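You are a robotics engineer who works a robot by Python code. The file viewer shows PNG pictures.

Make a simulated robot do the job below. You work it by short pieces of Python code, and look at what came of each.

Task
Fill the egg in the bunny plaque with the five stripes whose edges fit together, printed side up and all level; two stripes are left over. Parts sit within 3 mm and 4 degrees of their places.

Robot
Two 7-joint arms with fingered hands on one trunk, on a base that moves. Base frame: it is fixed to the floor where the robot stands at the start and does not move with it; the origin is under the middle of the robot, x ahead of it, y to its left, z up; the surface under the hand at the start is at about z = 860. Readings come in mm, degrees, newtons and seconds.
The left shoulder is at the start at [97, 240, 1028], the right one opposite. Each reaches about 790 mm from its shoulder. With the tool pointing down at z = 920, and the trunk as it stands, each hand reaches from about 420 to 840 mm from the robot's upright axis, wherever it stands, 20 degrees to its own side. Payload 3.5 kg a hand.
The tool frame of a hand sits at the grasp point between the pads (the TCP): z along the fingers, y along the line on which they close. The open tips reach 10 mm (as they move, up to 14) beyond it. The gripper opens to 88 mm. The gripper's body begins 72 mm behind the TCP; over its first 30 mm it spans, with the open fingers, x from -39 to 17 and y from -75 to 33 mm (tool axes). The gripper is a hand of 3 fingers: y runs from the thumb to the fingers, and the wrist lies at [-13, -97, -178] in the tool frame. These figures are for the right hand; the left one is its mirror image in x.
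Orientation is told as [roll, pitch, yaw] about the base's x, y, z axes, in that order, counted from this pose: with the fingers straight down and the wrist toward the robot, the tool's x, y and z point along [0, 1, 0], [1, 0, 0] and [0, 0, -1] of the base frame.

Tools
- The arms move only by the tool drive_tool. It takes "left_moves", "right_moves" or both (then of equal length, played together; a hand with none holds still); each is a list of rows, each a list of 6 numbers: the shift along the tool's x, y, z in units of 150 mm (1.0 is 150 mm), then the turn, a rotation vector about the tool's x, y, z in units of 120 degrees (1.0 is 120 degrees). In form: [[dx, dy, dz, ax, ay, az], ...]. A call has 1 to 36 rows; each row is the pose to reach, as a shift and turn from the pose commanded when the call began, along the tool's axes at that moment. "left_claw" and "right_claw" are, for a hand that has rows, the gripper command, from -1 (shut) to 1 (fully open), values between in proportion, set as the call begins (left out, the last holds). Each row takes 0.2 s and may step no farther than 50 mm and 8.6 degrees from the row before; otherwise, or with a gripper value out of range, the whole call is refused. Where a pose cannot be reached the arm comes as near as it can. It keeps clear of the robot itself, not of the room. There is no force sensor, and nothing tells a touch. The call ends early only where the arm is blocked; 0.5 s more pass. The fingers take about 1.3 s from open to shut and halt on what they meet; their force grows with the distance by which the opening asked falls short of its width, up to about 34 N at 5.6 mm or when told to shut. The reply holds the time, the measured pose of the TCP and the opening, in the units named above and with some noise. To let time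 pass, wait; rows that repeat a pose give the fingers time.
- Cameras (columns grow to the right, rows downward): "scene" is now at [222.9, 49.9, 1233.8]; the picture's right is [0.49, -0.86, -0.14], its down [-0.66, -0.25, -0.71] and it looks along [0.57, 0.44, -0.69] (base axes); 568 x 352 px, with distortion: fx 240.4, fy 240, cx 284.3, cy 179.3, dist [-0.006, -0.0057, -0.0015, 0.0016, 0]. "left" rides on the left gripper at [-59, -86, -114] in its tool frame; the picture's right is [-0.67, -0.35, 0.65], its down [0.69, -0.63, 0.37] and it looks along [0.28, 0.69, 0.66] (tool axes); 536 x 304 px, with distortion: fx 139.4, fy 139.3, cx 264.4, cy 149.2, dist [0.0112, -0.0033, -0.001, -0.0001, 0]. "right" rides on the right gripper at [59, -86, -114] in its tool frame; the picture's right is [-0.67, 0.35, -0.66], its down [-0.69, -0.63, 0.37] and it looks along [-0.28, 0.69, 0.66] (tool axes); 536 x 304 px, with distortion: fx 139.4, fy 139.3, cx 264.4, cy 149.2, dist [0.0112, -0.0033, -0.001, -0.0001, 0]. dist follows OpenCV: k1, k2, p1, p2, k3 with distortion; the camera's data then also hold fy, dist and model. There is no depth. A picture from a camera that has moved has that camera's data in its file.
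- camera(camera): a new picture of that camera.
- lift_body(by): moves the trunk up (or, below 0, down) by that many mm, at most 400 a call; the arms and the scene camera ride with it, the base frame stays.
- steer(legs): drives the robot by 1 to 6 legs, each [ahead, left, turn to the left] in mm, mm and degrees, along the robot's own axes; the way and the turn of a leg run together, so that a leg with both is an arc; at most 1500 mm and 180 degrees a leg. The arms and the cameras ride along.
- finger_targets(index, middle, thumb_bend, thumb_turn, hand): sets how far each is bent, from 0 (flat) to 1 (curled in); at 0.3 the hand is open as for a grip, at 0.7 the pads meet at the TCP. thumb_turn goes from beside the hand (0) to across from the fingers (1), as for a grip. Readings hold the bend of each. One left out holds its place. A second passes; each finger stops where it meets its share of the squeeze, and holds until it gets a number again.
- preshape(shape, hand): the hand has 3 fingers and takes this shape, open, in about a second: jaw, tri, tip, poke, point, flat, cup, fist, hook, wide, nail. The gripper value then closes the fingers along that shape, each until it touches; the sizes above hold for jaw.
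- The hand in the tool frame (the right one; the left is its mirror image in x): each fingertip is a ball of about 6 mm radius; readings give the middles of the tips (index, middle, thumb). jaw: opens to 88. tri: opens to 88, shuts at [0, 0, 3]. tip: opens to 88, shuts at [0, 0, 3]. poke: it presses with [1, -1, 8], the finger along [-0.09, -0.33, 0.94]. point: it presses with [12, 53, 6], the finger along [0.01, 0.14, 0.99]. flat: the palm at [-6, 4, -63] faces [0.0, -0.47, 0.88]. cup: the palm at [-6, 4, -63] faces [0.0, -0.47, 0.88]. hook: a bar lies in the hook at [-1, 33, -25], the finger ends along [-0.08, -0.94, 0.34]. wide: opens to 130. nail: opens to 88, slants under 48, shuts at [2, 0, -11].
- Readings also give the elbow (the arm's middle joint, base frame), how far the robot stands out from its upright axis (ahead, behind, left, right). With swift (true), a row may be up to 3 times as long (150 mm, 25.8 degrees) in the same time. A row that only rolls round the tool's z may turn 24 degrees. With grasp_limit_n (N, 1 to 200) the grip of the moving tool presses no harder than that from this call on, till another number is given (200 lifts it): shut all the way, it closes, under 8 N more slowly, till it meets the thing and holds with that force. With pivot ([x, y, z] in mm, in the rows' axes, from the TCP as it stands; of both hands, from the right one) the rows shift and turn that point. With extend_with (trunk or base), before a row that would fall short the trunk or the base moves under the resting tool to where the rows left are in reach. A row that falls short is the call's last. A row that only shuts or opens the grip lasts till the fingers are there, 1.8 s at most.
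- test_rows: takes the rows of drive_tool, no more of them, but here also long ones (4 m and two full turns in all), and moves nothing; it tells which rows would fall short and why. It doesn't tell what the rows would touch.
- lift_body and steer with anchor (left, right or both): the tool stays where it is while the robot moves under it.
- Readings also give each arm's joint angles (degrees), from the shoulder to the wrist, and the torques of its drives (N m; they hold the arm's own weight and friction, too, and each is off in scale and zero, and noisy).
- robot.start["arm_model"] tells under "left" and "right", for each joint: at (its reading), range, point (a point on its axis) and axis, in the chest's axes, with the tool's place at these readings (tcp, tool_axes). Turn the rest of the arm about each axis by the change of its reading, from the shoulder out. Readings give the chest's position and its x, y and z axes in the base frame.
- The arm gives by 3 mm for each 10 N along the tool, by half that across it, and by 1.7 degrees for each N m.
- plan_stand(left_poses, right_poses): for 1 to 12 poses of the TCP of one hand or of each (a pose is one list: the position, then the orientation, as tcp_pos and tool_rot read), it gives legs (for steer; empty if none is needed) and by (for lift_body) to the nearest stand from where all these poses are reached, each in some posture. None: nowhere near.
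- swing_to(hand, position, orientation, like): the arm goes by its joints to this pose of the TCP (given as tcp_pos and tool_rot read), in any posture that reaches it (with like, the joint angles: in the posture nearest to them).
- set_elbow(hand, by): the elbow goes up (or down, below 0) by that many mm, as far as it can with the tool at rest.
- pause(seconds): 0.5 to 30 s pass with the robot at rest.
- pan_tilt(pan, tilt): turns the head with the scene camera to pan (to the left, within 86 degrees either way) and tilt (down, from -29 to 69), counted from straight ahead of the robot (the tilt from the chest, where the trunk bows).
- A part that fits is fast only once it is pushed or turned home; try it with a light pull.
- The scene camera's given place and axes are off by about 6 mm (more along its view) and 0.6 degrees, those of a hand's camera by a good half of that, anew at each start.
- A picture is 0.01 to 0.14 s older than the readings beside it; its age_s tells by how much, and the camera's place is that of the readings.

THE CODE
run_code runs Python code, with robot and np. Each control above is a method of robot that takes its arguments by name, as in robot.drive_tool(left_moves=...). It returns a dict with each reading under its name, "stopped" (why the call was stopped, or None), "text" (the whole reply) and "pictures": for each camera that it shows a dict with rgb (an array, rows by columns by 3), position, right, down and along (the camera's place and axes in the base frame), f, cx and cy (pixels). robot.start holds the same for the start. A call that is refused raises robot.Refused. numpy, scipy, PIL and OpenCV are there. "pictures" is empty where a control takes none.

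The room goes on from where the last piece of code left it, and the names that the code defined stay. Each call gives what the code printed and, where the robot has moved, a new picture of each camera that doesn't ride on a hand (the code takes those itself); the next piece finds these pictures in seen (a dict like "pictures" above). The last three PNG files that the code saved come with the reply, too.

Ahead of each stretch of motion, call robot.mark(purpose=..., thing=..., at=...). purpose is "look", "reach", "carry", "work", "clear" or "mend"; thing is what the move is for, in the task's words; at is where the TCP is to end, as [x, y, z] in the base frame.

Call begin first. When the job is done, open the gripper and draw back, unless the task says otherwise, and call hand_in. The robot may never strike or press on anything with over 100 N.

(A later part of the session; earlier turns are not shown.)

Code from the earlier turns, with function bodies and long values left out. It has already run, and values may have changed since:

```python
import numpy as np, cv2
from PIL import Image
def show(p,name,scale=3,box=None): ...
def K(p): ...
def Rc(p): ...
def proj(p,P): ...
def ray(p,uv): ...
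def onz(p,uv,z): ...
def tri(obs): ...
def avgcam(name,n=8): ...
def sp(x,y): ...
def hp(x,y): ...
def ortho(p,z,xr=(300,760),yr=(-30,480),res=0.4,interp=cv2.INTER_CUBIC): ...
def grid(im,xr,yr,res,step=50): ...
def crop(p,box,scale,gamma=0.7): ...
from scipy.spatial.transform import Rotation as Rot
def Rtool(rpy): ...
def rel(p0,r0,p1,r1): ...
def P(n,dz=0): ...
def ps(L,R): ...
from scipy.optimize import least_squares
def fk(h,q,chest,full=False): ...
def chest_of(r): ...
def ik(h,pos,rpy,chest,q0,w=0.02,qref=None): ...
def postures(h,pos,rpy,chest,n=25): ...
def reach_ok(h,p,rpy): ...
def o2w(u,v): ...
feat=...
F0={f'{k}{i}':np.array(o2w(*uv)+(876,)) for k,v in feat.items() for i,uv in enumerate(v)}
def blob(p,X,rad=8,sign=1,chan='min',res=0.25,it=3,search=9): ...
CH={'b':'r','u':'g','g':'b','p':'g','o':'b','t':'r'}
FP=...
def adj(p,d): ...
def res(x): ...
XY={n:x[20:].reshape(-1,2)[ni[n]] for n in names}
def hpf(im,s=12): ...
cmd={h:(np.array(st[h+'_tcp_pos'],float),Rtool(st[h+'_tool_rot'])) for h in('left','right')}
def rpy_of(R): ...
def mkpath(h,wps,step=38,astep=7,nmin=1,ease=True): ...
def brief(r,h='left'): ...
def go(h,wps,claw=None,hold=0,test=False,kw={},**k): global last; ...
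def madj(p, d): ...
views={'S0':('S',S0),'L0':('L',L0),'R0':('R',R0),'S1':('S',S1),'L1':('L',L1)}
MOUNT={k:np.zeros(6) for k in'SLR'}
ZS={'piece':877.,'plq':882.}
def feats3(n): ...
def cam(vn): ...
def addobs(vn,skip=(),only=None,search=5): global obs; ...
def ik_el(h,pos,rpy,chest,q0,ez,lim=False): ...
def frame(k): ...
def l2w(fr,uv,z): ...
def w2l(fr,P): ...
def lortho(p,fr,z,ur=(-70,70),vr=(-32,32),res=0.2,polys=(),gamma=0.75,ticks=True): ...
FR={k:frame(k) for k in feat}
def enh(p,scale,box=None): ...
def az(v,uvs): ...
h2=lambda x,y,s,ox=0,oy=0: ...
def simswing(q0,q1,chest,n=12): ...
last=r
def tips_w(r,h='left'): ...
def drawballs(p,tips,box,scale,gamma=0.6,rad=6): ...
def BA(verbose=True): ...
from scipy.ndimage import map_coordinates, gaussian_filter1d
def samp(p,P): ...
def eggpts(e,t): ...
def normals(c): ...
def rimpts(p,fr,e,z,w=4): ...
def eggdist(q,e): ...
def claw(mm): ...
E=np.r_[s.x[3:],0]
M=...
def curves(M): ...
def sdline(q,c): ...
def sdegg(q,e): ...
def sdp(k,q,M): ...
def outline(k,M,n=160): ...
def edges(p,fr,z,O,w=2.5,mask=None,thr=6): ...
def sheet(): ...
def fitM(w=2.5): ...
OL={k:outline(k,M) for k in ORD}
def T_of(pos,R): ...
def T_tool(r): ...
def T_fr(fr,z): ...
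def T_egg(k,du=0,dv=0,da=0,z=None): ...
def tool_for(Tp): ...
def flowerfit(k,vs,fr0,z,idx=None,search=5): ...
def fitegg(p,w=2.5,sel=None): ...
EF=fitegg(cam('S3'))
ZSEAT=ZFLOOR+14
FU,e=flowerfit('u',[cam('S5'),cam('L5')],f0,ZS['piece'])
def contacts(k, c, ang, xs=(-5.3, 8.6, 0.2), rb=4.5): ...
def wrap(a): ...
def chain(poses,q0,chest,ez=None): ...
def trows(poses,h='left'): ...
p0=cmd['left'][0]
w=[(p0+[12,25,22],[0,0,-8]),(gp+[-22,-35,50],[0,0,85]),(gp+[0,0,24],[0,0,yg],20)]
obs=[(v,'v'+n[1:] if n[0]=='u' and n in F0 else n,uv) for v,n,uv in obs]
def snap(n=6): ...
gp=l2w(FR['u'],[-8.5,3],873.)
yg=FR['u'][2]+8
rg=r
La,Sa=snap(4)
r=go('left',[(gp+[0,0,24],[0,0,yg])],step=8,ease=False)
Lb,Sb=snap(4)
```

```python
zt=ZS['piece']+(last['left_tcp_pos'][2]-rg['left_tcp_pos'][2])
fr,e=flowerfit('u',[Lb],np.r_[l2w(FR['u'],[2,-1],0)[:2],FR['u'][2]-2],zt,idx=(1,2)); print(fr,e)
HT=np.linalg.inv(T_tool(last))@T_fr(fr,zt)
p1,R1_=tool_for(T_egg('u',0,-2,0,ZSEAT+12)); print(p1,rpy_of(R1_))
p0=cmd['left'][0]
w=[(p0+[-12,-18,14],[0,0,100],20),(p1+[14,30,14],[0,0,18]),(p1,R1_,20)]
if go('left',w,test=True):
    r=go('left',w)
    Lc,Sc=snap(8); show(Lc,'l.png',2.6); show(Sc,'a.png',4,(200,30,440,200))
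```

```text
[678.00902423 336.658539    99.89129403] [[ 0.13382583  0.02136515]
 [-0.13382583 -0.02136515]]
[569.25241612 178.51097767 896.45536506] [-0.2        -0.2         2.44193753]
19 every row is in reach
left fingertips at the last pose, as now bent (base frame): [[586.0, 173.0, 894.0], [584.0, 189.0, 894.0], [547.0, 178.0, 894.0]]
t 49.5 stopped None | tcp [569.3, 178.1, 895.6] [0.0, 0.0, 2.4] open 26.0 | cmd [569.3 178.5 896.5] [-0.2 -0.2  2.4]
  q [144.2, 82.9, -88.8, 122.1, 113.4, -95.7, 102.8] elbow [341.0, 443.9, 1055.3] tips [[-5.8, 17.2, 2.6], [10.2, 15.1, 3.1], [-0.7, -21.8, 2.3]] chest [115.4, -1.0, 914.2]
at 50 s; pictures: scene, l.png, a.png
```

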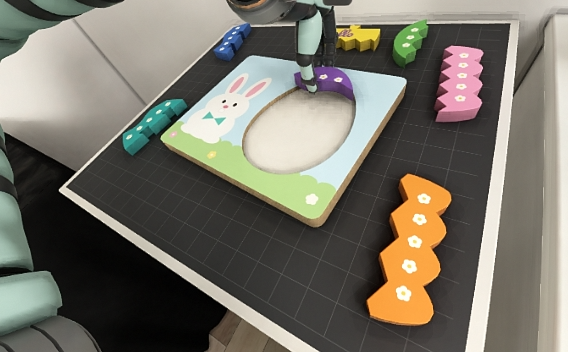

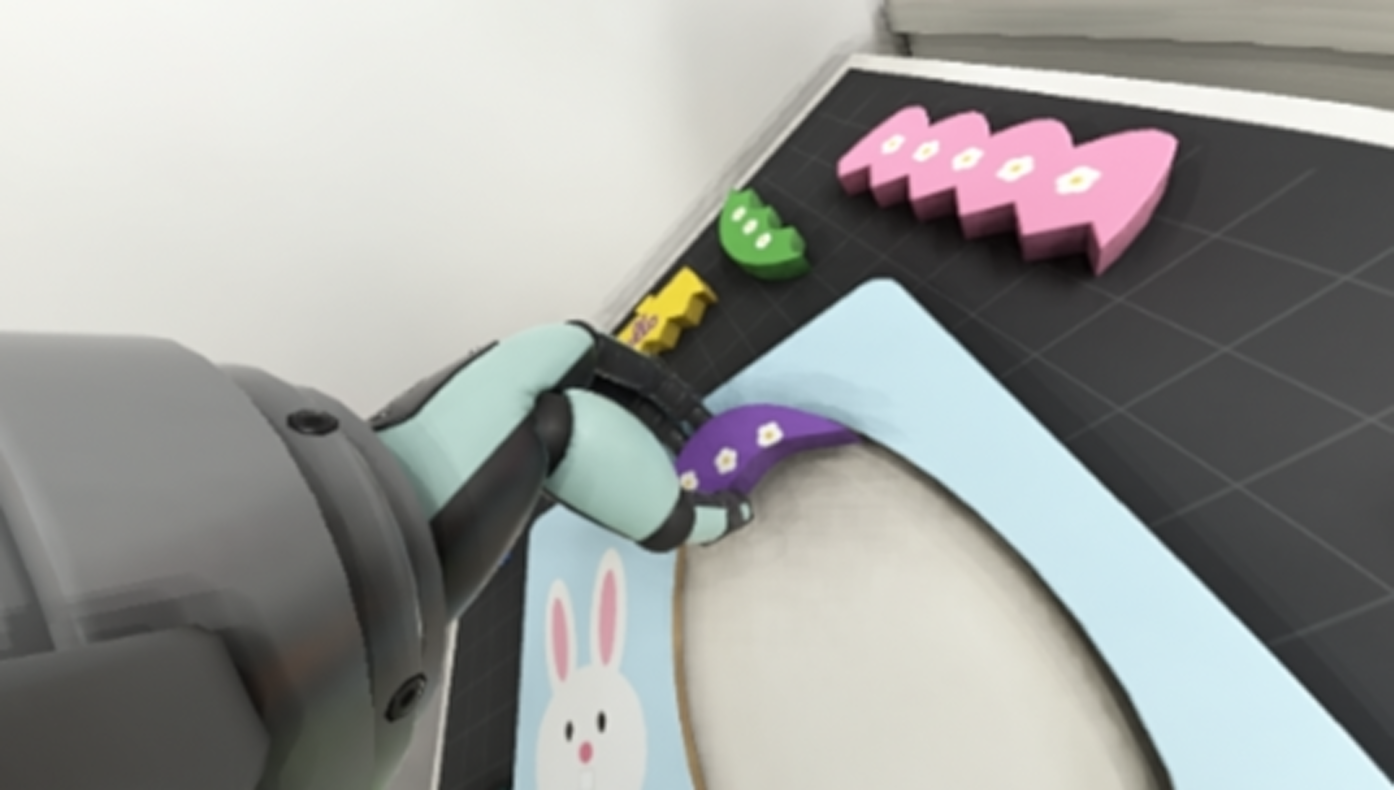

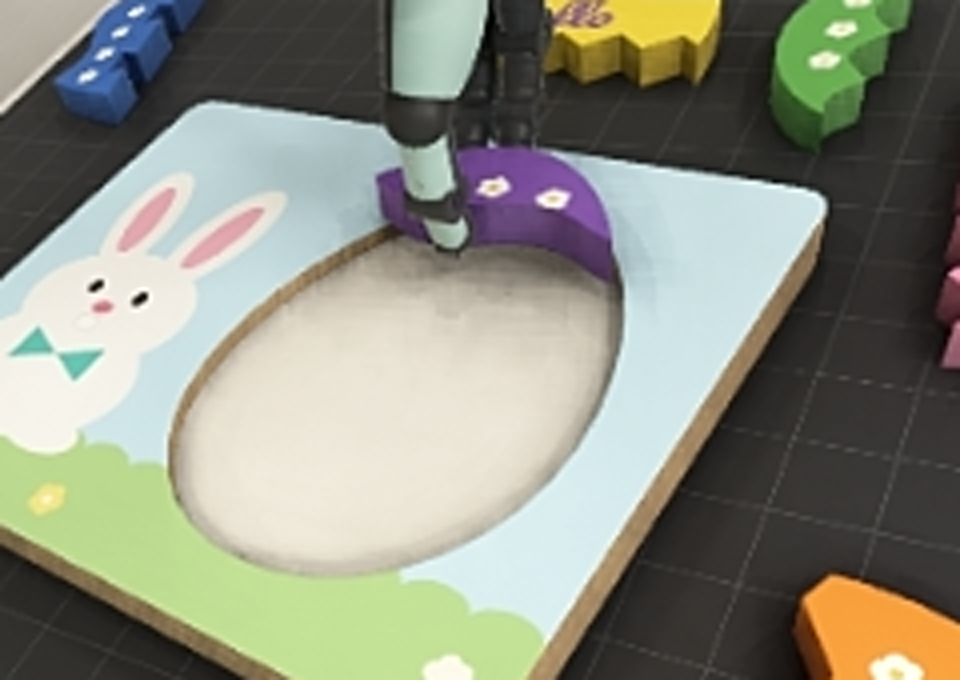

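```python
PLQ=('eyeL','eyeR','nose','wf','pf','yf')
def getblob(p,n,search=5):
    if n in F0: b=blob(p,feats3(n),chan=CH[n[0]],search=search)
    else: b=blob(p,feats3(n),rad=7 if n[0] in'en' else 9,sign=FP[n][1],chan=FP[n][2],search=search)
    return b if b is not None and np.isfinite(b).all() else None
def resect(p,names,rimsel=None,sig=(.5,.1),verbose=True):
    ob=[(n,getblob(p,n)) for n in names]; ob=[(n,proj(p,b)) for n,b in ob if b is not None and np.linalg.norm(b-feats3(n))<3]
    X=np.array([feats3(n) for n,_ in ob]).reshape(-1,3); uv=np.array([u for _,u in ob]).reshape(-1,2)
    if rimsel is not None:
        Pw=rimpts(p,EF,E,ZS['plq'],2.2); Pw=Pw[rimsel(w2l(EF,Pw))]; ruv=proj(p,Pw)
    def res(d):
        q=madj(p,d); r=[(proj(q,X)-uv).ravel()/.12 if len(X) else np.zeros(0),d/np.repeat(sig,3)]
        if rimsel is not None: r.append(sdegg(w2l(EF,onz(q,ruv,ZS['plq'])),E)/0.5)
        return np.concatenate(r)
    s=least_squares(res,np.zeros(6),loss='cauchy',f_scale=1.5,diff_step=None,x_scale=[1,1,1,.2,.2,.2])
    if verbose: print('resect',len(X),s.x.round(2),'med px',(np.median(np.abs(s.fun[:2*len(X)]))*.12).round(2) if len(X) else None)
    return madj(p,s.x)
def T6(x):   # x: du,dv,z,yaw,rot about u,rot about v (egg frame)
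    return T_fr(EF,0)@T_of(x[:3],Rot.from_euler('zxy',[x[3],x[4],x[5]],degrees=True).as_matrix())
def x_of(T):
    A=np.linalg.inv(T_fr(EF,0))@T; return np.r_[A[:3,3],Rot.from_matrix(A[:3,:3]).as_euler('zxy',degrees=True)]
def app(T,q,z=0):
    q=np.asarray(q,float); 
    if q.shape[-1]==2: q=np.concatenate([q,np.full(q.shape[:-1]+(1,),z)],-1)
    return q@T[:3,:3].T+T[:3,3]
COL={'u':(125,70,160),'b':(55,100,180),'y':(240,215,60),'p':(240,160,195),'g':(95,170,75)}
def chroma(c): c=np.asarray(c,float)+8; return c/c.sum(-1,keepdims=True)
def edgeobs(p,k,T,w,mask=None,zl=0):
    c,n,ok=OL[k]; s=np.arange(-w,w+.01,0.1)
    col,vis=samp(p,app(T,c[:,None]+s[None,:,None]*n[:,None],zl))
    g=np.linalg.norm(gaussian_filter1d(col,2.5,axis=1,order=1),axis=2)*10; j=g.argmax(1)
    inner=np.linalg.norm(chroma(col[:,:3].mean(1))-chroma(COL[k]),axis=1)<0.09
    good=ok&vis.all(1)&(j>1)&(j<len(s)-2)&(g.max(1)>6)&inner
    if mask is not None: good&=mask(c)
    if zl!=0:
        good&=((app(T,c+n,zl)-app(T,c,zl))*(p['position']-app(T,c,zl))).sum(1)>0.25*np.linalg.norm(p['position']-T[:3,3])
    i=np.where(good)[0]; uv=proj(p,app(T,c[i]+s[j[i]][:,None]*n[i],zl))
    a=proj(p,app(T,c[i],zl)); t=proj(p,app(T,c[i]+0.3*np.c_[-n[i,1],n[i,0]],zl))-a; t/=np.linalg.norm(t,axis=1,keepdims=True)
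    nn=np.c_[-t[:,1],t[:,0]]; nn*=np.sign(((proj(p,app(T,c[i]+0.3*n[i],zl))-a)*nn).sum(1))[:,None]
    return c[i],uv,nn,np.minimum(1,g.max(1)[i]/25)
def fitpiece(k,ps_,x0,fl=None,masks=None,prior=(5,5,1.5,5,1.5,1.5),ws=(2.5,1.6),bottom=False,verbose=True):
    x=np.array(x0,float); xp=x.copy()
    for w in ws:
        T=T6(x); FO=[];EO=[]
        for vi,p in enumerate(ps_):
            if k!='y':
                n=len(feat[k]); U=(np.arange(n)-(n-1)/2)*20
                for i in (range(n) if fl is None else fl[vi]):
                    X=app(T,[U[i],0]); b=blob(p,X,chan=CH[k],search=4,rad=7)
                    if b is not None and np.isfinite(b).all(): FO.append((p,[U[i],0],proj(p,b)))
            for zl in((0,-14) if bottom else (0,)):
                EO.append((p,zl)+edgeobs(p,k,T,w,None if masks is None else masks[vi],zl))
        def res(x):
            T=T6(x); r=[(proj(p,app(T,q))-uv)/.12 for p,q,uv in FO]
            for p,zl,c,uv,nn,wt in EO:
                if len(c): r.append((((uv-proj(p,app(T,c,zl)))*nn).sum(1)-(0.13 if p['f']>200 else 0.25)*(zl==0))*wt/0.45)
            r.append((x-xp)/prior); return np.concatenate(r)
        s=least_squares(res,x,loss='cauchy',f_scale=1.2); x=s.x
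    if verbose:
        sd=np.sqrt(np.diag(np.linalg.inv(s.jac.T@s.jac)))
        print(k,'du %.2f dv %.2f z-seat %.2f yaw %.2f tilt %.2f %.2f'%(x[0],x[1]-M['f'+k],x[2]-ZSEAT,*x[3:]),'sd',sd.round(2),'flowers',(np.abs(s.fun[:2*len(FO)]).reshape(-1,2).max(1)*.12).round(2),'edges',[len(e[2]) for e in EO])
    return x
def overlay(p,items,center,half=(60,40),scale=6,gamma=0.8,rim=True):
    c=proj(p,center); H,W=p['rgb'].shape[:2]
    x0=int(np.clip(c[0]-half[0],0,W-2*half[0])); y0=int(np.clip(c[1]-half[1],0,H-2*half[1])); box=(x0,y0,x0+2*half[0],y0+2*half[1])
    im=crop(p,box,scale,gamma).copy()
    def dr(P,col):
        uv=(proj(p,P)-box[:2]+.5)*scale-.5
        for q in uv[::2]: 
            if abs(q).max()<5000: cv2.circle(im,(int(q[0]*16),int(q[1]*16)),14,col,-1,cv2.LINE_AA,4)
    if rim: dr(l2w(EF,eggpts(E,np.linspace(0,2*np.pi,400)),ZS['plq']),(0,0,255))
    for k,x in items: dr(app(T6(x),OL[k][0]),(255,0,0))
    return im
EF=fitegg(cam('S6')); print(EF); ZFLOOR=ZS['plq']-6; ZSEAT=ZFLOOR+14
STAT=[n for n in XY if n in F0 and n[0] in 'bgpot']+list(PLQ)
Sr=resect(Sc,STAT,lambda q:q[:,1]<40,(1,.12)); Lr=resect(Lc,[n for n in STAT if n[0] in'gpen'],lambda q:q[:,1]<42)
x0=x_of(T_tool(last)@HT); print('expected',x0.round(2))
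xu=fitpiece('u',[Lr,Sr],x0,fl=[(1,2),(1,2)],masks=[lambda c:c[:,0]>-5]*2)
Image.fromarray(np.hstack([overlay(p,[('u',xu)],T6(xu)[:3,3]) for p in(Lr,Sr)])).save('a.png')
```

```text
[504.90854011 177.32648879  -8.20221398]
resect 29 [-0.41  0.13 -0.21 -0.02 -0.02  0.01] med px 0.03
resect 11 [ 0.07 -0.38 -1.2   0.16  0.04  0.17] med px 0.03
expected [ 9.0000e-01  5.9450e+01  8.9837e+02 -1.1000e-01 -2.3000e-01  1.6000e-01]
u du -1.03 dv -3.31 z-seat 10.54 yaw 0.75 tilt -0.79 1.76 sd [0.14 0.17 0.21 0.31 0.4  0.5 ] flowers [0.27 0.29 0.08 0.12] edges [127, 120]
at 50 s; pictures: a.png
```

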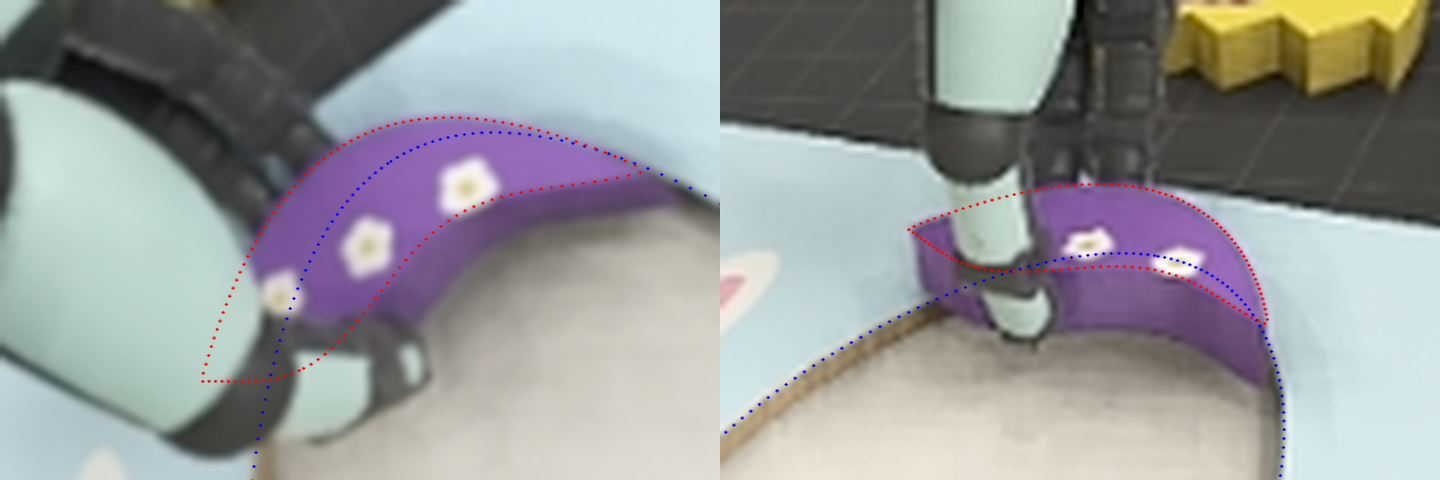

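```python
def corr(xnow,xwant):
    # commanded tool pose that takes the held piece from xnow to xwant
    D=T6(xwant)@np.linalg.inv(T6(xnow)); T=D@T_of(*cmd['left']); return T[:3,3],T[:3,:3]
def X(k,du=0,dv=0,dz=0,yaw=0,ta=0,tb=0): return np.array([du,M['f'+k]+dv,ZSEAT+dz,yaw,ta,tb])
a=corr(xu,X('u',0,-2.2,6.5,0,xu[4],1.0)); b=corr(xu,X('u',0,-1.0,4.1,0,xu[4],1.0))
robot.mark(purpose='carry',thing='purple stripe into the top of the egg',at=[float(v) for v in b[0]])
r=go('left',[a+(3,),b+(2,)],ease=False)
robot.mark(purpose='clear',thing='purple stripe',at=[float(v) for v in b[0]+[0,0,30]])
r=go('left',[b],claw=claw(46))
Lc,Sc=snap(6)
Sr=resect(Sc,STAT,lambda q:q[:,1]<35,(1,.12)); Lr=resect(Lc,[n for n in STAT if n[0] in'gpen'],lambda q:q[:,1]<38)
xu=fitpiece('u',[Lr,Sr],X('u',0,-1),fl=[(1,2),(1,2)],masks=[lambda c:c[:,0]>-5]*2,prior=(5,5,3,5,4,4))
Image.fromarray(np.hstack([overlay(p,[('u',xu)],T6(xu)[:3,3]) for p in(Lr,Sr)])).save('a.png')
```

```text
t 50.4 stopped None | tcp [569.7, 177.5, 889.7] [-0.9, 0.1, 1.9] open 26.0 | cmd [571.5 177.1 889.9] [-1.  -0.   1.7]
  q [142.9, 83.2, -88.4, 122.3, 112.1, -93.8, 102.0] elbow [340.3, 445.2, 1052.9] tips [[-5.8, 17.2, 2.6], [10.2, 15.1, 3.1], [-0.7, -21.8, 2.3]] chest [115.3, -0.9, 914.3]
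t 52.1 stopped None | tcp [569.7, 177.7, 889.5] [-0.9, 0.1, 1.9] open 49.8 | cmd [571.5 177.1 889.9] [-1.  -0.   1.7]
  q [142.9, 83.2, -88.4, 122.4, 112.1, -93.8, 102.0] elbow [340.3, 445.2, 1052.9] tips [[-5.4, 29.1, 2.5], [8.7, 35.1, 3.0], [-0.2, -29.9, 3.1]] chest [115.3, -0.9, 914.3]
resect 29 [-0.27  0.11 -0.27 -0.02 -0.01  0.01] med px 0.04
resect 10 [-0.39 -0.12 -0.14 -0.01  0.11 -0.02] med px 0.04
u du -0.22 dv -2.94 z-seat 1.15 yaw 0.88 tilt -0.08 1.35 sd [0.11 0.15 0.23 0.32 0.38 0.56] flowers [0.09 0.03 0.13 0.22] edges [128, 127]
at 52 s; pictures: scene, a.png
```

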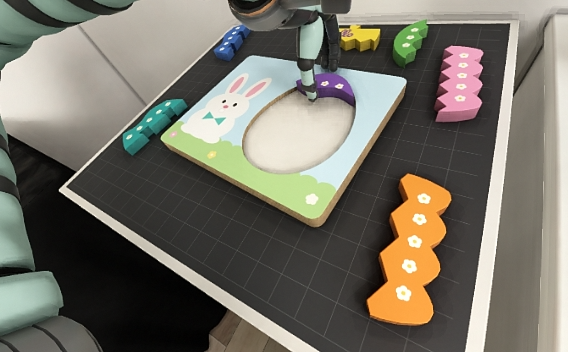

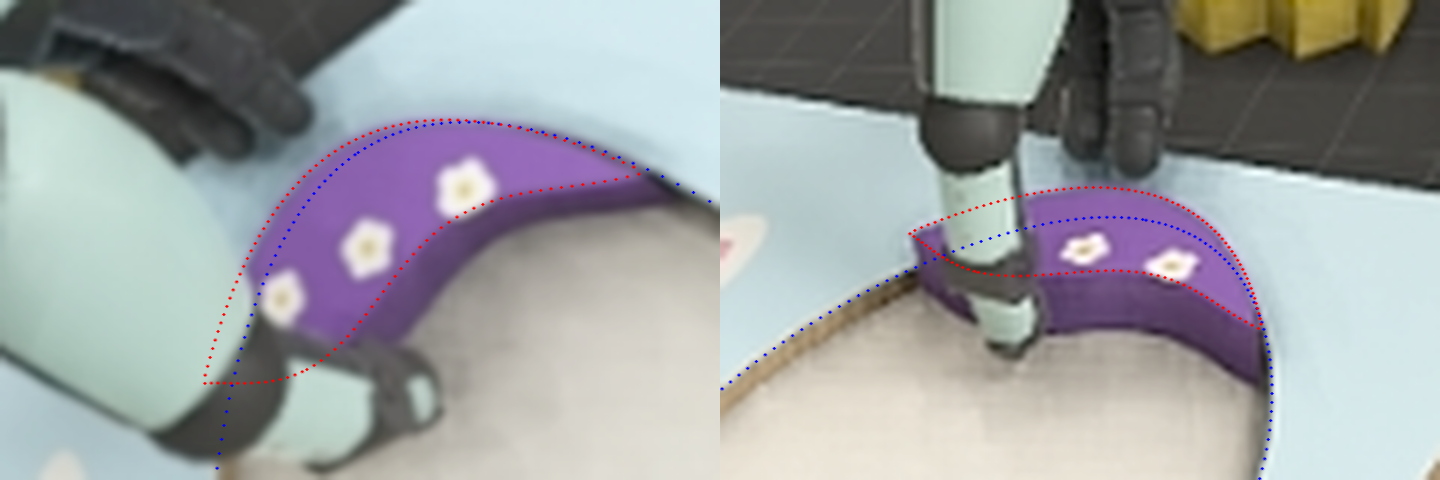

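```python
ZFLOOR=ZS['plq']-5; ZSEAT=ZFLOOR+14
print(contacts('b',[-15.5,-4],0).round(1))
yg=FR['b'][2]; gp=l2w(FR['b'],[-15.5,-4],873.5); print(gp)
p0=cmd['left'][0]
w=[(p0+[0,0,22],[0,0,2],14),(p0+[22,50,45],[0,0,25]),(gp+[-18,-40,52],[0,0,85]),(gp+[0,0,24],[0,0,yg],20)]
if go('left',w+[(gp,[0,0,yg])],test=True):
    robot.mark(purpose='reach',thing='blue stripe',at=[float(v) for v in gp])
    r=go('left',w,claw=claw(52))
    Lc,Sc=snap(6); show(Lc,'l.png',2.6)
    Image.fromarray(np.hstack([lortho(p,FR['b'],ZS['piece'],polys=[OL['b'][0]]) for p in(Lc,Sc)])).save('a.png')
    print(w2l(FR['b'],tips_w(r)).round(1))
    Sr=resect(Sc,[n for n in STAT if n[0]!='b' or n not in F0],lambda q:q[:,1]<35,(1,.12))
    xu=fitpiece('u',[Sr],X('u',0,-3),prior=(5,5,.1,5,.1,.1))
```

```text
[[ 21.3  16.8]
 [ 21.  -16.3]
 [-20.2   0. ]]
[684.483841   422.02073671 873.5       ]
20 every row is in reach
left fingertips at the last pose, as now bent (base frame): [[684.0, 451.0, 871.0], [669.0, 455.0, 871.0], [690.0, 393.0, 871.0]]
t 56.9 stopped None | tcp [684.7, 422.1, 897.9] [0.2, -0.2, 100.0] open 52.1 | cmd [684.5 422.  897.5] [  0.    0.  100.3]
  q [145.7, 63.6, -120.7, 56.3, 139.2, -131.5, 157.2] elbow [401.2, 370.6, 1061.1] tips [[-4.5, 32.2, 2.9], [9.9, 31.9, 3.5], [0.4, -33.3, 3.0]] chest [115.9, -0.8, 914.2]
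[[-10.6  28.2]
 [-25.   28. ]
 [-15.9 -37.2]]
resect 24 [-0.27  0.06 -0.24 -0.01 -0.02  0.01] med px 0.03
u du -0.38 dv -2.91 z-seat -0.02 yaw -0.04 tilt -0.01 0.02 sd [0.13 0.15 0.1  0.2  0.09 0.1 ] flowers [0.08 0.05 0.01] edges [227]
at 57 s; pictures: scene, l.png, a.png
```

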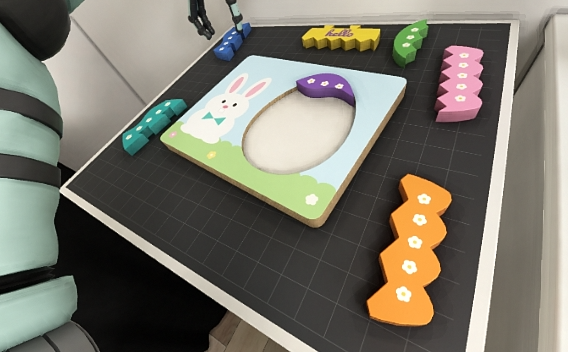

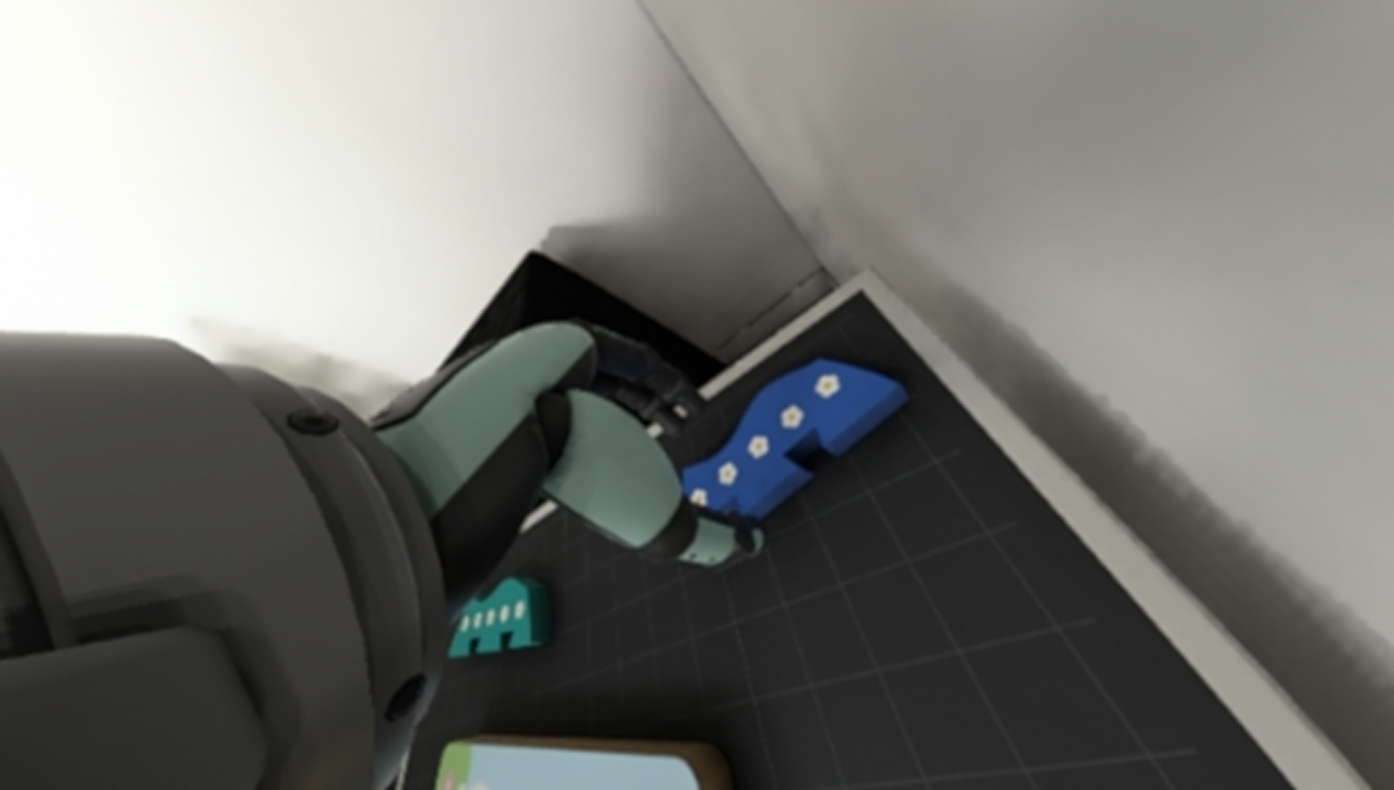

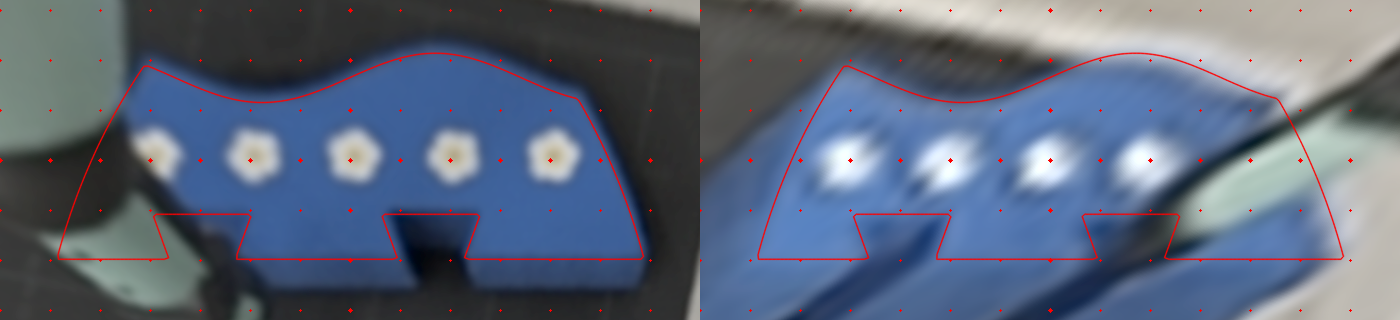

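```python
gp=l2w(FR['b'],[-14.8,-3.3],873.7)
r=go('left',[(gp,[0,0,yg])],step=12)
r=go('left',[(gp,[0,0,yg])],claw=-1,kw=dict(grasp_limit_n=7)); rg=r
robot.mark(purpose='carry',thing='blue stripe into the egg, below purple',at=[515,190,888])
r=go('left',[(gp+[0,0,28],[0,0,yg])],step=9,ease=False)
Lb,Sb=snap(4); zt=ZS['piece']+(last['left_tcp_pos'][2]-rg['left_tcp_pos'][2])
Image.fromarray(np.hstack([lortho(p,FR['b'],zt,polys=[OL['b'][0]]) for p in(Lb,Sb)])).save('a.png')
fr,e=flowerfit('b',[Lb],FR['b'],zt,idx=(2,3,4)); print(fr,e)
HT=np.linalg.inv(T_tool(last))@T_fr(fr,zt)
```

```text
t 57.9 stopped None | tcp [685.0, 423.6, 874.5] [0.2, -0.2, 100.0] open 52.1 | cmd [685.  422.8 873.7] [  0.    0.  100.3]
  q [143.8, 64.8, -120.5, 59.4, 136.8, -128.2, 157.8] elbow [399.4, 375.0, 1051.0] tips [[-4.5, 32.2, 2.9], [9.9, 31.9, 3.5], [0.4, -33.3, 3.0]] chest [115.9, -0.7, 914.2]
t 59.6 stopped None | tcp [685.1, 423.2, 874.5] [0.2, -0.2, 100.0] open 27.7 | cmd [685.  422.8 873.7] [  0.    0.  100.3]
  q [143.8, 64.8, -120.5, 59.4, 136.8, -128.1, 157.8] elbow [399.4, 375.0, 1051.0] tips [[-4.5, 19.0, 2.7], [9.4, 18.1, 4.3], [-0.4, -22.3, 1.2]] chest [115.9, -0.7, 914.2]
t 60.8 stopped None | tcp [684.2, 424.6, 902.3] [0.2, -0.1, 100.0] open 27.2 | cmd [685.  422.8 901.7] [  0.    0.  100.3]
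  q [146.0, 63.6, -120.7, 55.8, 139.4, -132.0, 156.9] elbow [399.9, 367.7, 1063.2] tips [[-4.5, 19.0, 2.7], [9.8, 18.7, 3.4], [1.2, -23.0, 1.2]] chest [115.7, -0.8, 914.2]
[698.08268464 427.55145115 100.23318613] [[ 0.00362971 -0.02040876]
 [-0.07360512  0.02926718]
 [ 0.06966085 -0.00877094]]
at 61 s; pictures: scene, a.png
```

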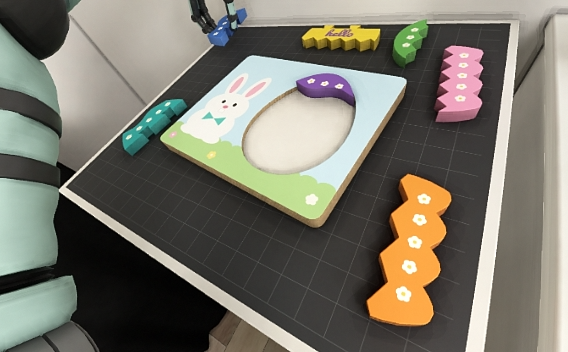

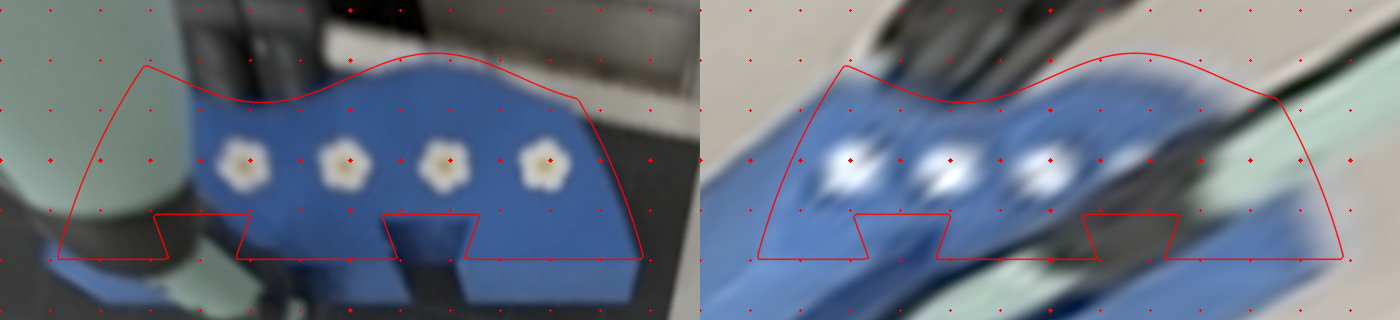

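```python
p1,R1_=tool_for(T_egg('b',0,-22.5,0,ZSEAT+11)); print(p1,rpy_of(R1_))
p0=cmd['left'][0]
w=[(p0+[-18,-22,10],[0,0,90],20),(p1+[8,36,18],[0,0,5]),(p1,R1_,18)]
if go('left',w,test=True):
    r=go('left',w)
    Lc,Sc=snap(8)
    STAT=[n for n in XY if n in F0 and n[0] in 'gpot']+list(PLQ)
    Sr=resect(Sc,STAT,lambda q:q[:,1]<-25,(1,.12)); Lr=resect(Lc,[n for n in STAT if n[0] in'gpen'],lambda q:q[:,1]<-20)
    x0=x_of(T_tool(last)@HT); print('expected',x0.round(2))
    xb=fitpiece('b',[Lr,Sr],x0,fl=[(2,3,4),(2,3,4)],masks=[lambda c:c[:,0]>-5]*2)
    Image.fromarray(np.hstack([overlay(p,[('b',xb),('u',xu)],T6(xb)[:3,3],(70,55),5) for p in(Lr,Sr)])).save('a.png'); show(Lc,'l.png',2.6)
```

```text
[519.32225861 189.58167637 899.60470755] [ 0.2       -0.1       -8.4354001]
19 every row is in reach
left fingertips at the last pose, as now bent (base frame): [[537.0, 182.0, 897.0], [539.0, 197.0, 896.0], [497.0, 194.0, 898.0]]
t 65.1 stopped None | tcp [518.2, 188.5, 899.2] [0.3, -0.1, -8.1] open 27.1 | cmd [519.3 189.6 899.6] [ 0.2 -0.1 -8.4]
  q [145.8, 92.3, -86.1, 131.7, 117.0, -92.0, 92.3] elbow [302.9, 475.0, 1044.7] tips [[-4.5, 19.0, 2.7], [9.8, 18.7, 3.4], [0.7, -23.1, 2.3]] chest [115.2, -0.8, 914.2]
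resect 24 [-0.26  0.03 -0.22 -0.01 -0.01  0.01] med px 0.02
resect 11 [-0.07 -0.95  0.12  0.01  0.09  0.03] med px 0.03
expected [ 1.2300e+00  1.2080e+01  8.9876e+02  3.4000e-01 -0.0000e+00  1.0000e-01]
b du 0.84 dv -21.22 z-seat 10.95 yaw 0.61 tilt -0.35 1.33 sd [0.09 0.17 0.2  0.24 0.19 0.29] flowers [0.1  0.07 0.14 0.29 0.21 0.21] edges [195, 195]
at 65 s; pictures: scene, a.png, l.png
```

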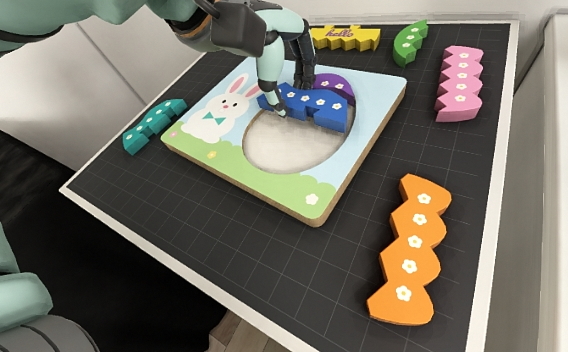

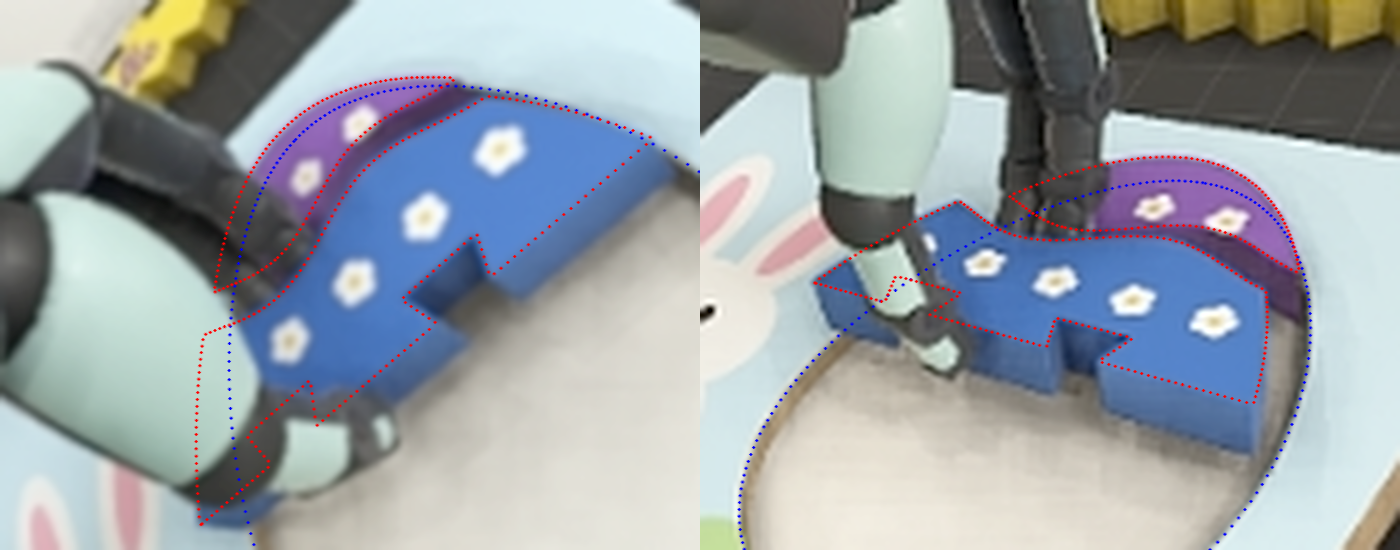

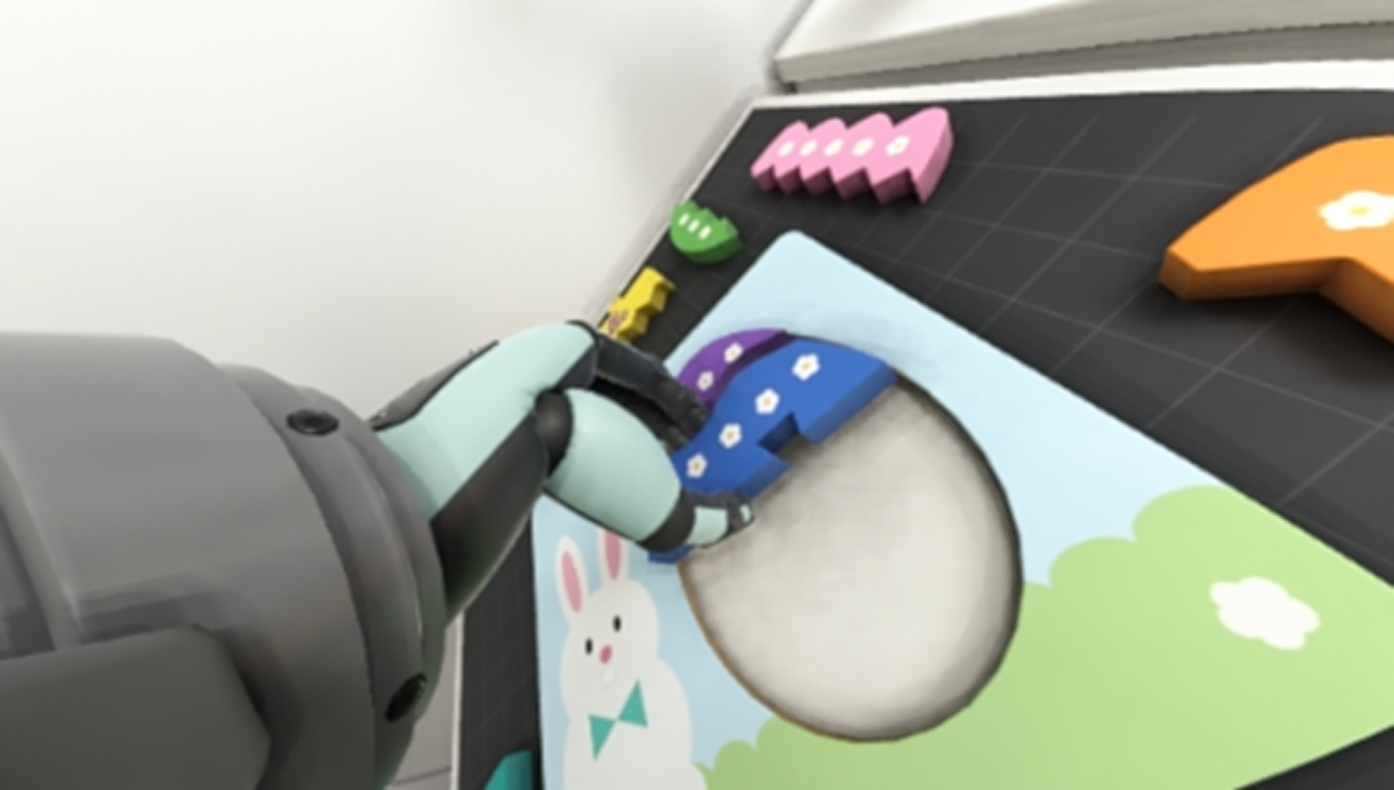

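```python
b=corr(xb,X('b',0,-23,0.3,0,xb[4],0.7))
robot.mark(purpose='carry',thing='blue stripe onto the floor of the egg',at=[float(v) for v in b[0]])
r=go('left',[b+(4,)],ease=False)
robot.mark(purpose='clear',thing='blue stripe',at=[float(v) for v in b[0]+[0,0,16]])
r=go('left',[b],claw=claw(35))
Lc,Sc=snap(4)
Sr=resect(Sc,STAT,lambda q:q[:,1]<-25,(1,.12)); Lr=resect(Lc,[n for n in STAT if n[0] in'gpen'],lambda q:q[:,1]<-20)
xb=fitpiece('b',[Lr,Sr],X('b',0,-22.5),fl=[(2,3,4),(2,3,4)],masks=[lambda c:c[:,0]>-5]*2)
Image.fromarray(np.hstack([overlay(p,[('b',xb),('u',xu)],T6(xb)[:3,3],(70,55),5) for p in(Lr,Sr)])).save('a.png')
print(w2l(EF,tips_w(last)).round(1))
yp=[0,0,EF[2]]; pa=l2w(EF,[-1,xb[1]-19.8-27,0][:2],887.3)
wpush=[(b[0]+[0,0,17],yp,9),(pa+[4,0,17],yp,20),(pa,yp,9),(l2w(EF,[-1,-5],887.3),yp,8)]
go('left',wpush,test=True)
```

```text
t 65.9 stopped None | tcp [517.2, 190.1, 889.0] [-0.3, 0.1, -9.1] open 27.1 | cmd [517.8 190.7 888.8] [-0.4 -0.1 -9. ]
  q [144.0, 93.3, -86.0, 132.9, 115.3, -89.4, 90.8] elbow [297.7, 478.8, 1041.5] tips [[-4.5, 19.0, 2.7], [9.8, 18.7, 3.4], [0.7, -23.1, 2.3]] chest [115.2, -0.7, 914.2]
t 67.1 stopped None | tcp [517.1, 190.1, 889.5] [-0.2, 0.1, -9.1] open 34.0 | cmd [517.8 190.7 888.8] [-0.4 -0.1 -9. ]
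  q [144.0, 93.2, -86.0, 132.8, 115.3, -89.5, 90.8] elbow [298.8, 474.7, 1041.3] tips [[-5.5, 22.9, 3.2], [9.3, 22.0, 3.8], [0.4, -25.1, 1.7]] chest [115.7, -1.0, 914.2]
resect 24 [-0.19  0.07 -0.2  -0.01 -0.01  0.01] med px 0.03
resect 11 [-0.05 -0.64 -0.56  0.07  0.14  0.01] med px 0.03
b du -0.01 dv -23.28 z-seat 0.01 yaw -0.18 tilt 0.26 0.20 sd [0.06 0.15 0.19 0.2  0.19 0.27] flowers [0.02 0.   0.08 0.26 0.17 0.31] edges [195, 195]
[[ -8.5  33. ]
 [-23.3  32.4]
 [-15.2 -14.8]]
12 every row is in reach
left fingertips at the last pose, as now bent (base frame): [[522.0, 171.0, 884.0], [523.0, 186.0, 883.0], [475.0, 183.0, 885.0]]
at 67 s; pictures: scene, a.png
```

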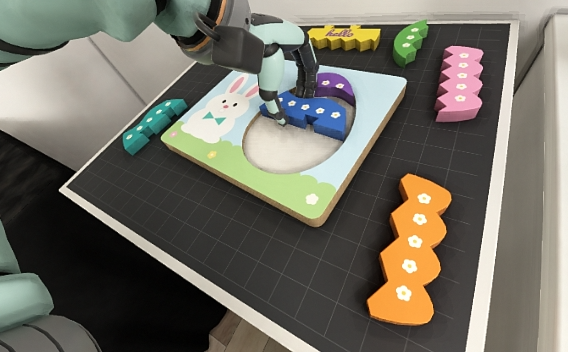

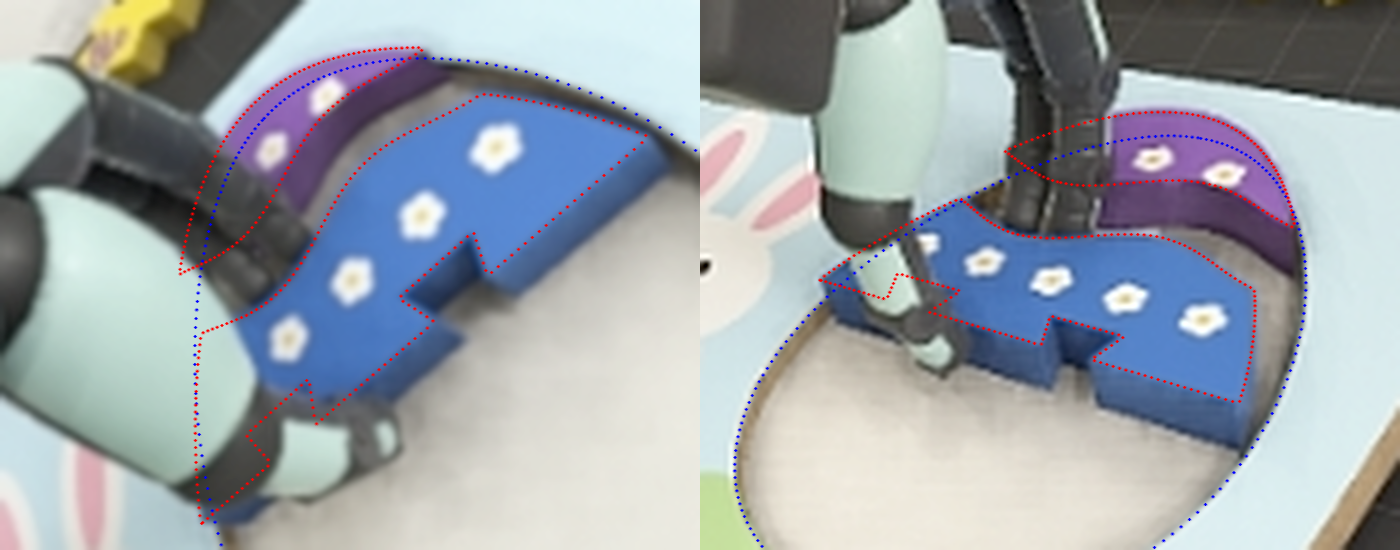

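```python
yp=[0,0,EF[2]]
pa=l2w(EF,[0,-44],887.5); pb=l2w(EF,[0,-18],887.5)
w=[(b[0]+[0,0,16],yp,9),(pa+[7,0,17],yp,20),(pa,yp,9)]
if go('left',w+[(pb,yp,8)],test=True):
    robot.mark(purpose='reach',thing='blue stripe, its straight edge',at=[float(v) for v in pa])
    r=go('left',w,ease=False)
    robot.mark(purpose='work',thing='blue stripe, slide it home against purple',at=[float(v) for v in pb])
    r=go('left',[(pb,yp,6)],ease=False)
    Lc,Sc=snap(6)
    Sr=resect(Sc,STAT,lambda q:q[:,1]<-25,(1,.12)); Lr=resect(Lc,[n for n in STAT if n[0] in'gpen'],lambda q:q[:,1]<-20)
    xb=fitpiece('b',[Lr,Sr],X('b',0,-3),fl=[(3,4),(3,4)],masks=[lambda c:c[:,0]>-5]*2,ws=(3.5,2.5,1.6))
    Image.fromarray(np.hstack([overlay(p,[('b',xb),('u',xu)],T6(xb)[:3,3],(70,55),5) for p in(Lr,Sr)])).save('a.png')
```

```text
12 every row is in reach
left fingertips at the last pose, as now bent (base frame): [[509.0, 172.0, 885.0], [510.0, 187.0, 884.0], [462.0, 183.0, 886.0]]
t 69.0 stopped None | tcp [458.9, 183.2, 888.5] [-0.2, -0.1, -8.2] open 35.7 | cmd [461.4 183.6 887.5] [ 0.   0.  -8.2]
  q [148.5, 96.3, -83.6, 143.4, 121.3, -94.8, 101.7] elbow [279.6, 488.9, 1044.2] tips [[-5.5, 22.9, 3.2], [10.3, 24.3, 2.3], [0.4, -25.1, 1.7]] chest [114.9, 0.1, 914.8]
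t 70.5 stopped None | tcp [484.4, 179.6, 888.6] [-0.2, -0.1, -8.2] open 34.5 | cmd [487.1 179.9 887.5] [ 0.   0.  -8.2]
  q [145.7, 93.7, -84.0, 138.9, 118.1, -93.1, 98.9] elbow [296.0, 478.2, 1045.7] tips [[-5.5, 22.9, 3.2], [8.7, 22.8, 3.5], [0.4, -25.1, 1.7]] chest [112.4, -1.7, 914.7]
resect 21 [-0.11  0.16 -0.22 -0.03 -0.01  0.01] med px 0.02
resect 11 [ 0.23 -0.49 -1.13 -0.02  0.05  0.07] med px 0.03
b du -0.83 dv 0.86 z-seat -0.23 yaw 1.71 tilt 0.60 1.96 sd [0.14 0.46 0.43 0.53 0.3  0.5 ] flowers [0.24 0.21 0.31 0.58] edges [140, 167]
at 70 s; pictures: scene, a.png
```

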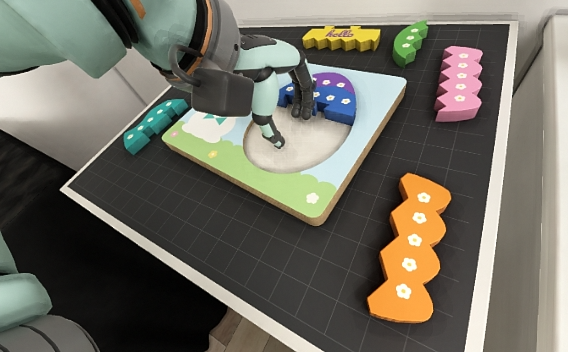

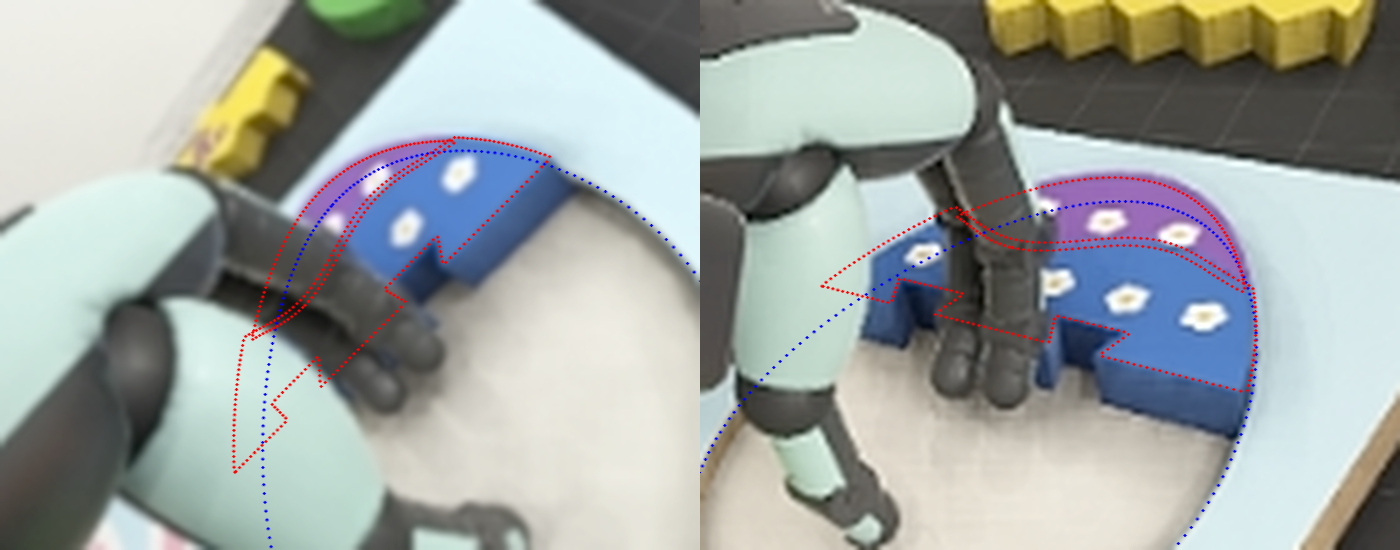

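```python
ch1=chest_of(last)
print(contacts('g',[1.6,0],0).round(1))
for u,ang in((14,12),(15,16),(15,20),(16,14)): print(u,ang,contacts('g',[u,-3],ang).round(1).tolist())
yg=FR['g'][2]; gp=l2w(FR['g'],[1.6,-3.5],874.); p0=cmd['left'][0]
w=[(p0+[-6,1,4],yp,8),(p0+[-2,0,30],[0,0,-12],14),(gp+[-55,22,58],[0,0,-70]),(gp+[0,0,24],[0,0,yg],20)]
go('left',w+[(gp,[0,0,yg])],test=True)
chain([(x[0],x[1][2]) for x in w]+[(gp,yg)],last['left_joint angles'],ch1)
```

```text
[[ 15.6 -39.1]
 [ 15.5  39.1]
 [-23.7  -0.9]]
14 12 [[14.0, 0.1], [25.3, 30.3], [-18.7, -3.8]]
15 16 [[13.8, -3.9], [26.4, 26.3], [-18.4, -1.0]]
15 20 [[13.7, -17.3], [27.0, 22.3], [-18.4, 1.2]]
16 14 [[14.3, 8.5], [25.5, 28.3], [-18.1, -4.2]]
18 every row is in reach
left fingertips at the last pose, as now bent (base frame): [[689.0, 77.0, 871.0], [703.0, 77.0, 871.0], [698.0, 125.0, 872.0]]
[481. 181. 892.] -8.202213975595308 [146.  94. -84. 139. 118. -93.  98.] 0.0 0.0 elb [ 292.  477. 1044.] cam [ 388.  135. 1005.]
[485. 180. 918.] -12 [147.  94. -82. 135. 123. -94.  91.] 0.0 0.0 elb [ 289.  476. 1047.] cam [ 389.  140. 1031.]
[641. 122. 932.] -70 [121.  65. -60.  80. 142. -94.   6.] 0.0 0.0 elb [419. 387. 994.] cam [ 556.  183. 1046.]
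[696. 100. 898.] -94.14107753509998 [ 122.   44.  -57.   44.  154. -116.  -21.] 0.0 0.0 elb [463. 291. 976.] cam [ 643.  190. 1012.]
[696. 100. 874.] -94.14107753509998 [ 118.   45.  -56.   48.  151. -112.  -23.] 0.0 0.0 elb [464. 301. 961.] cam [643. 190. 988.]
at 70 s; pictures: scene
```

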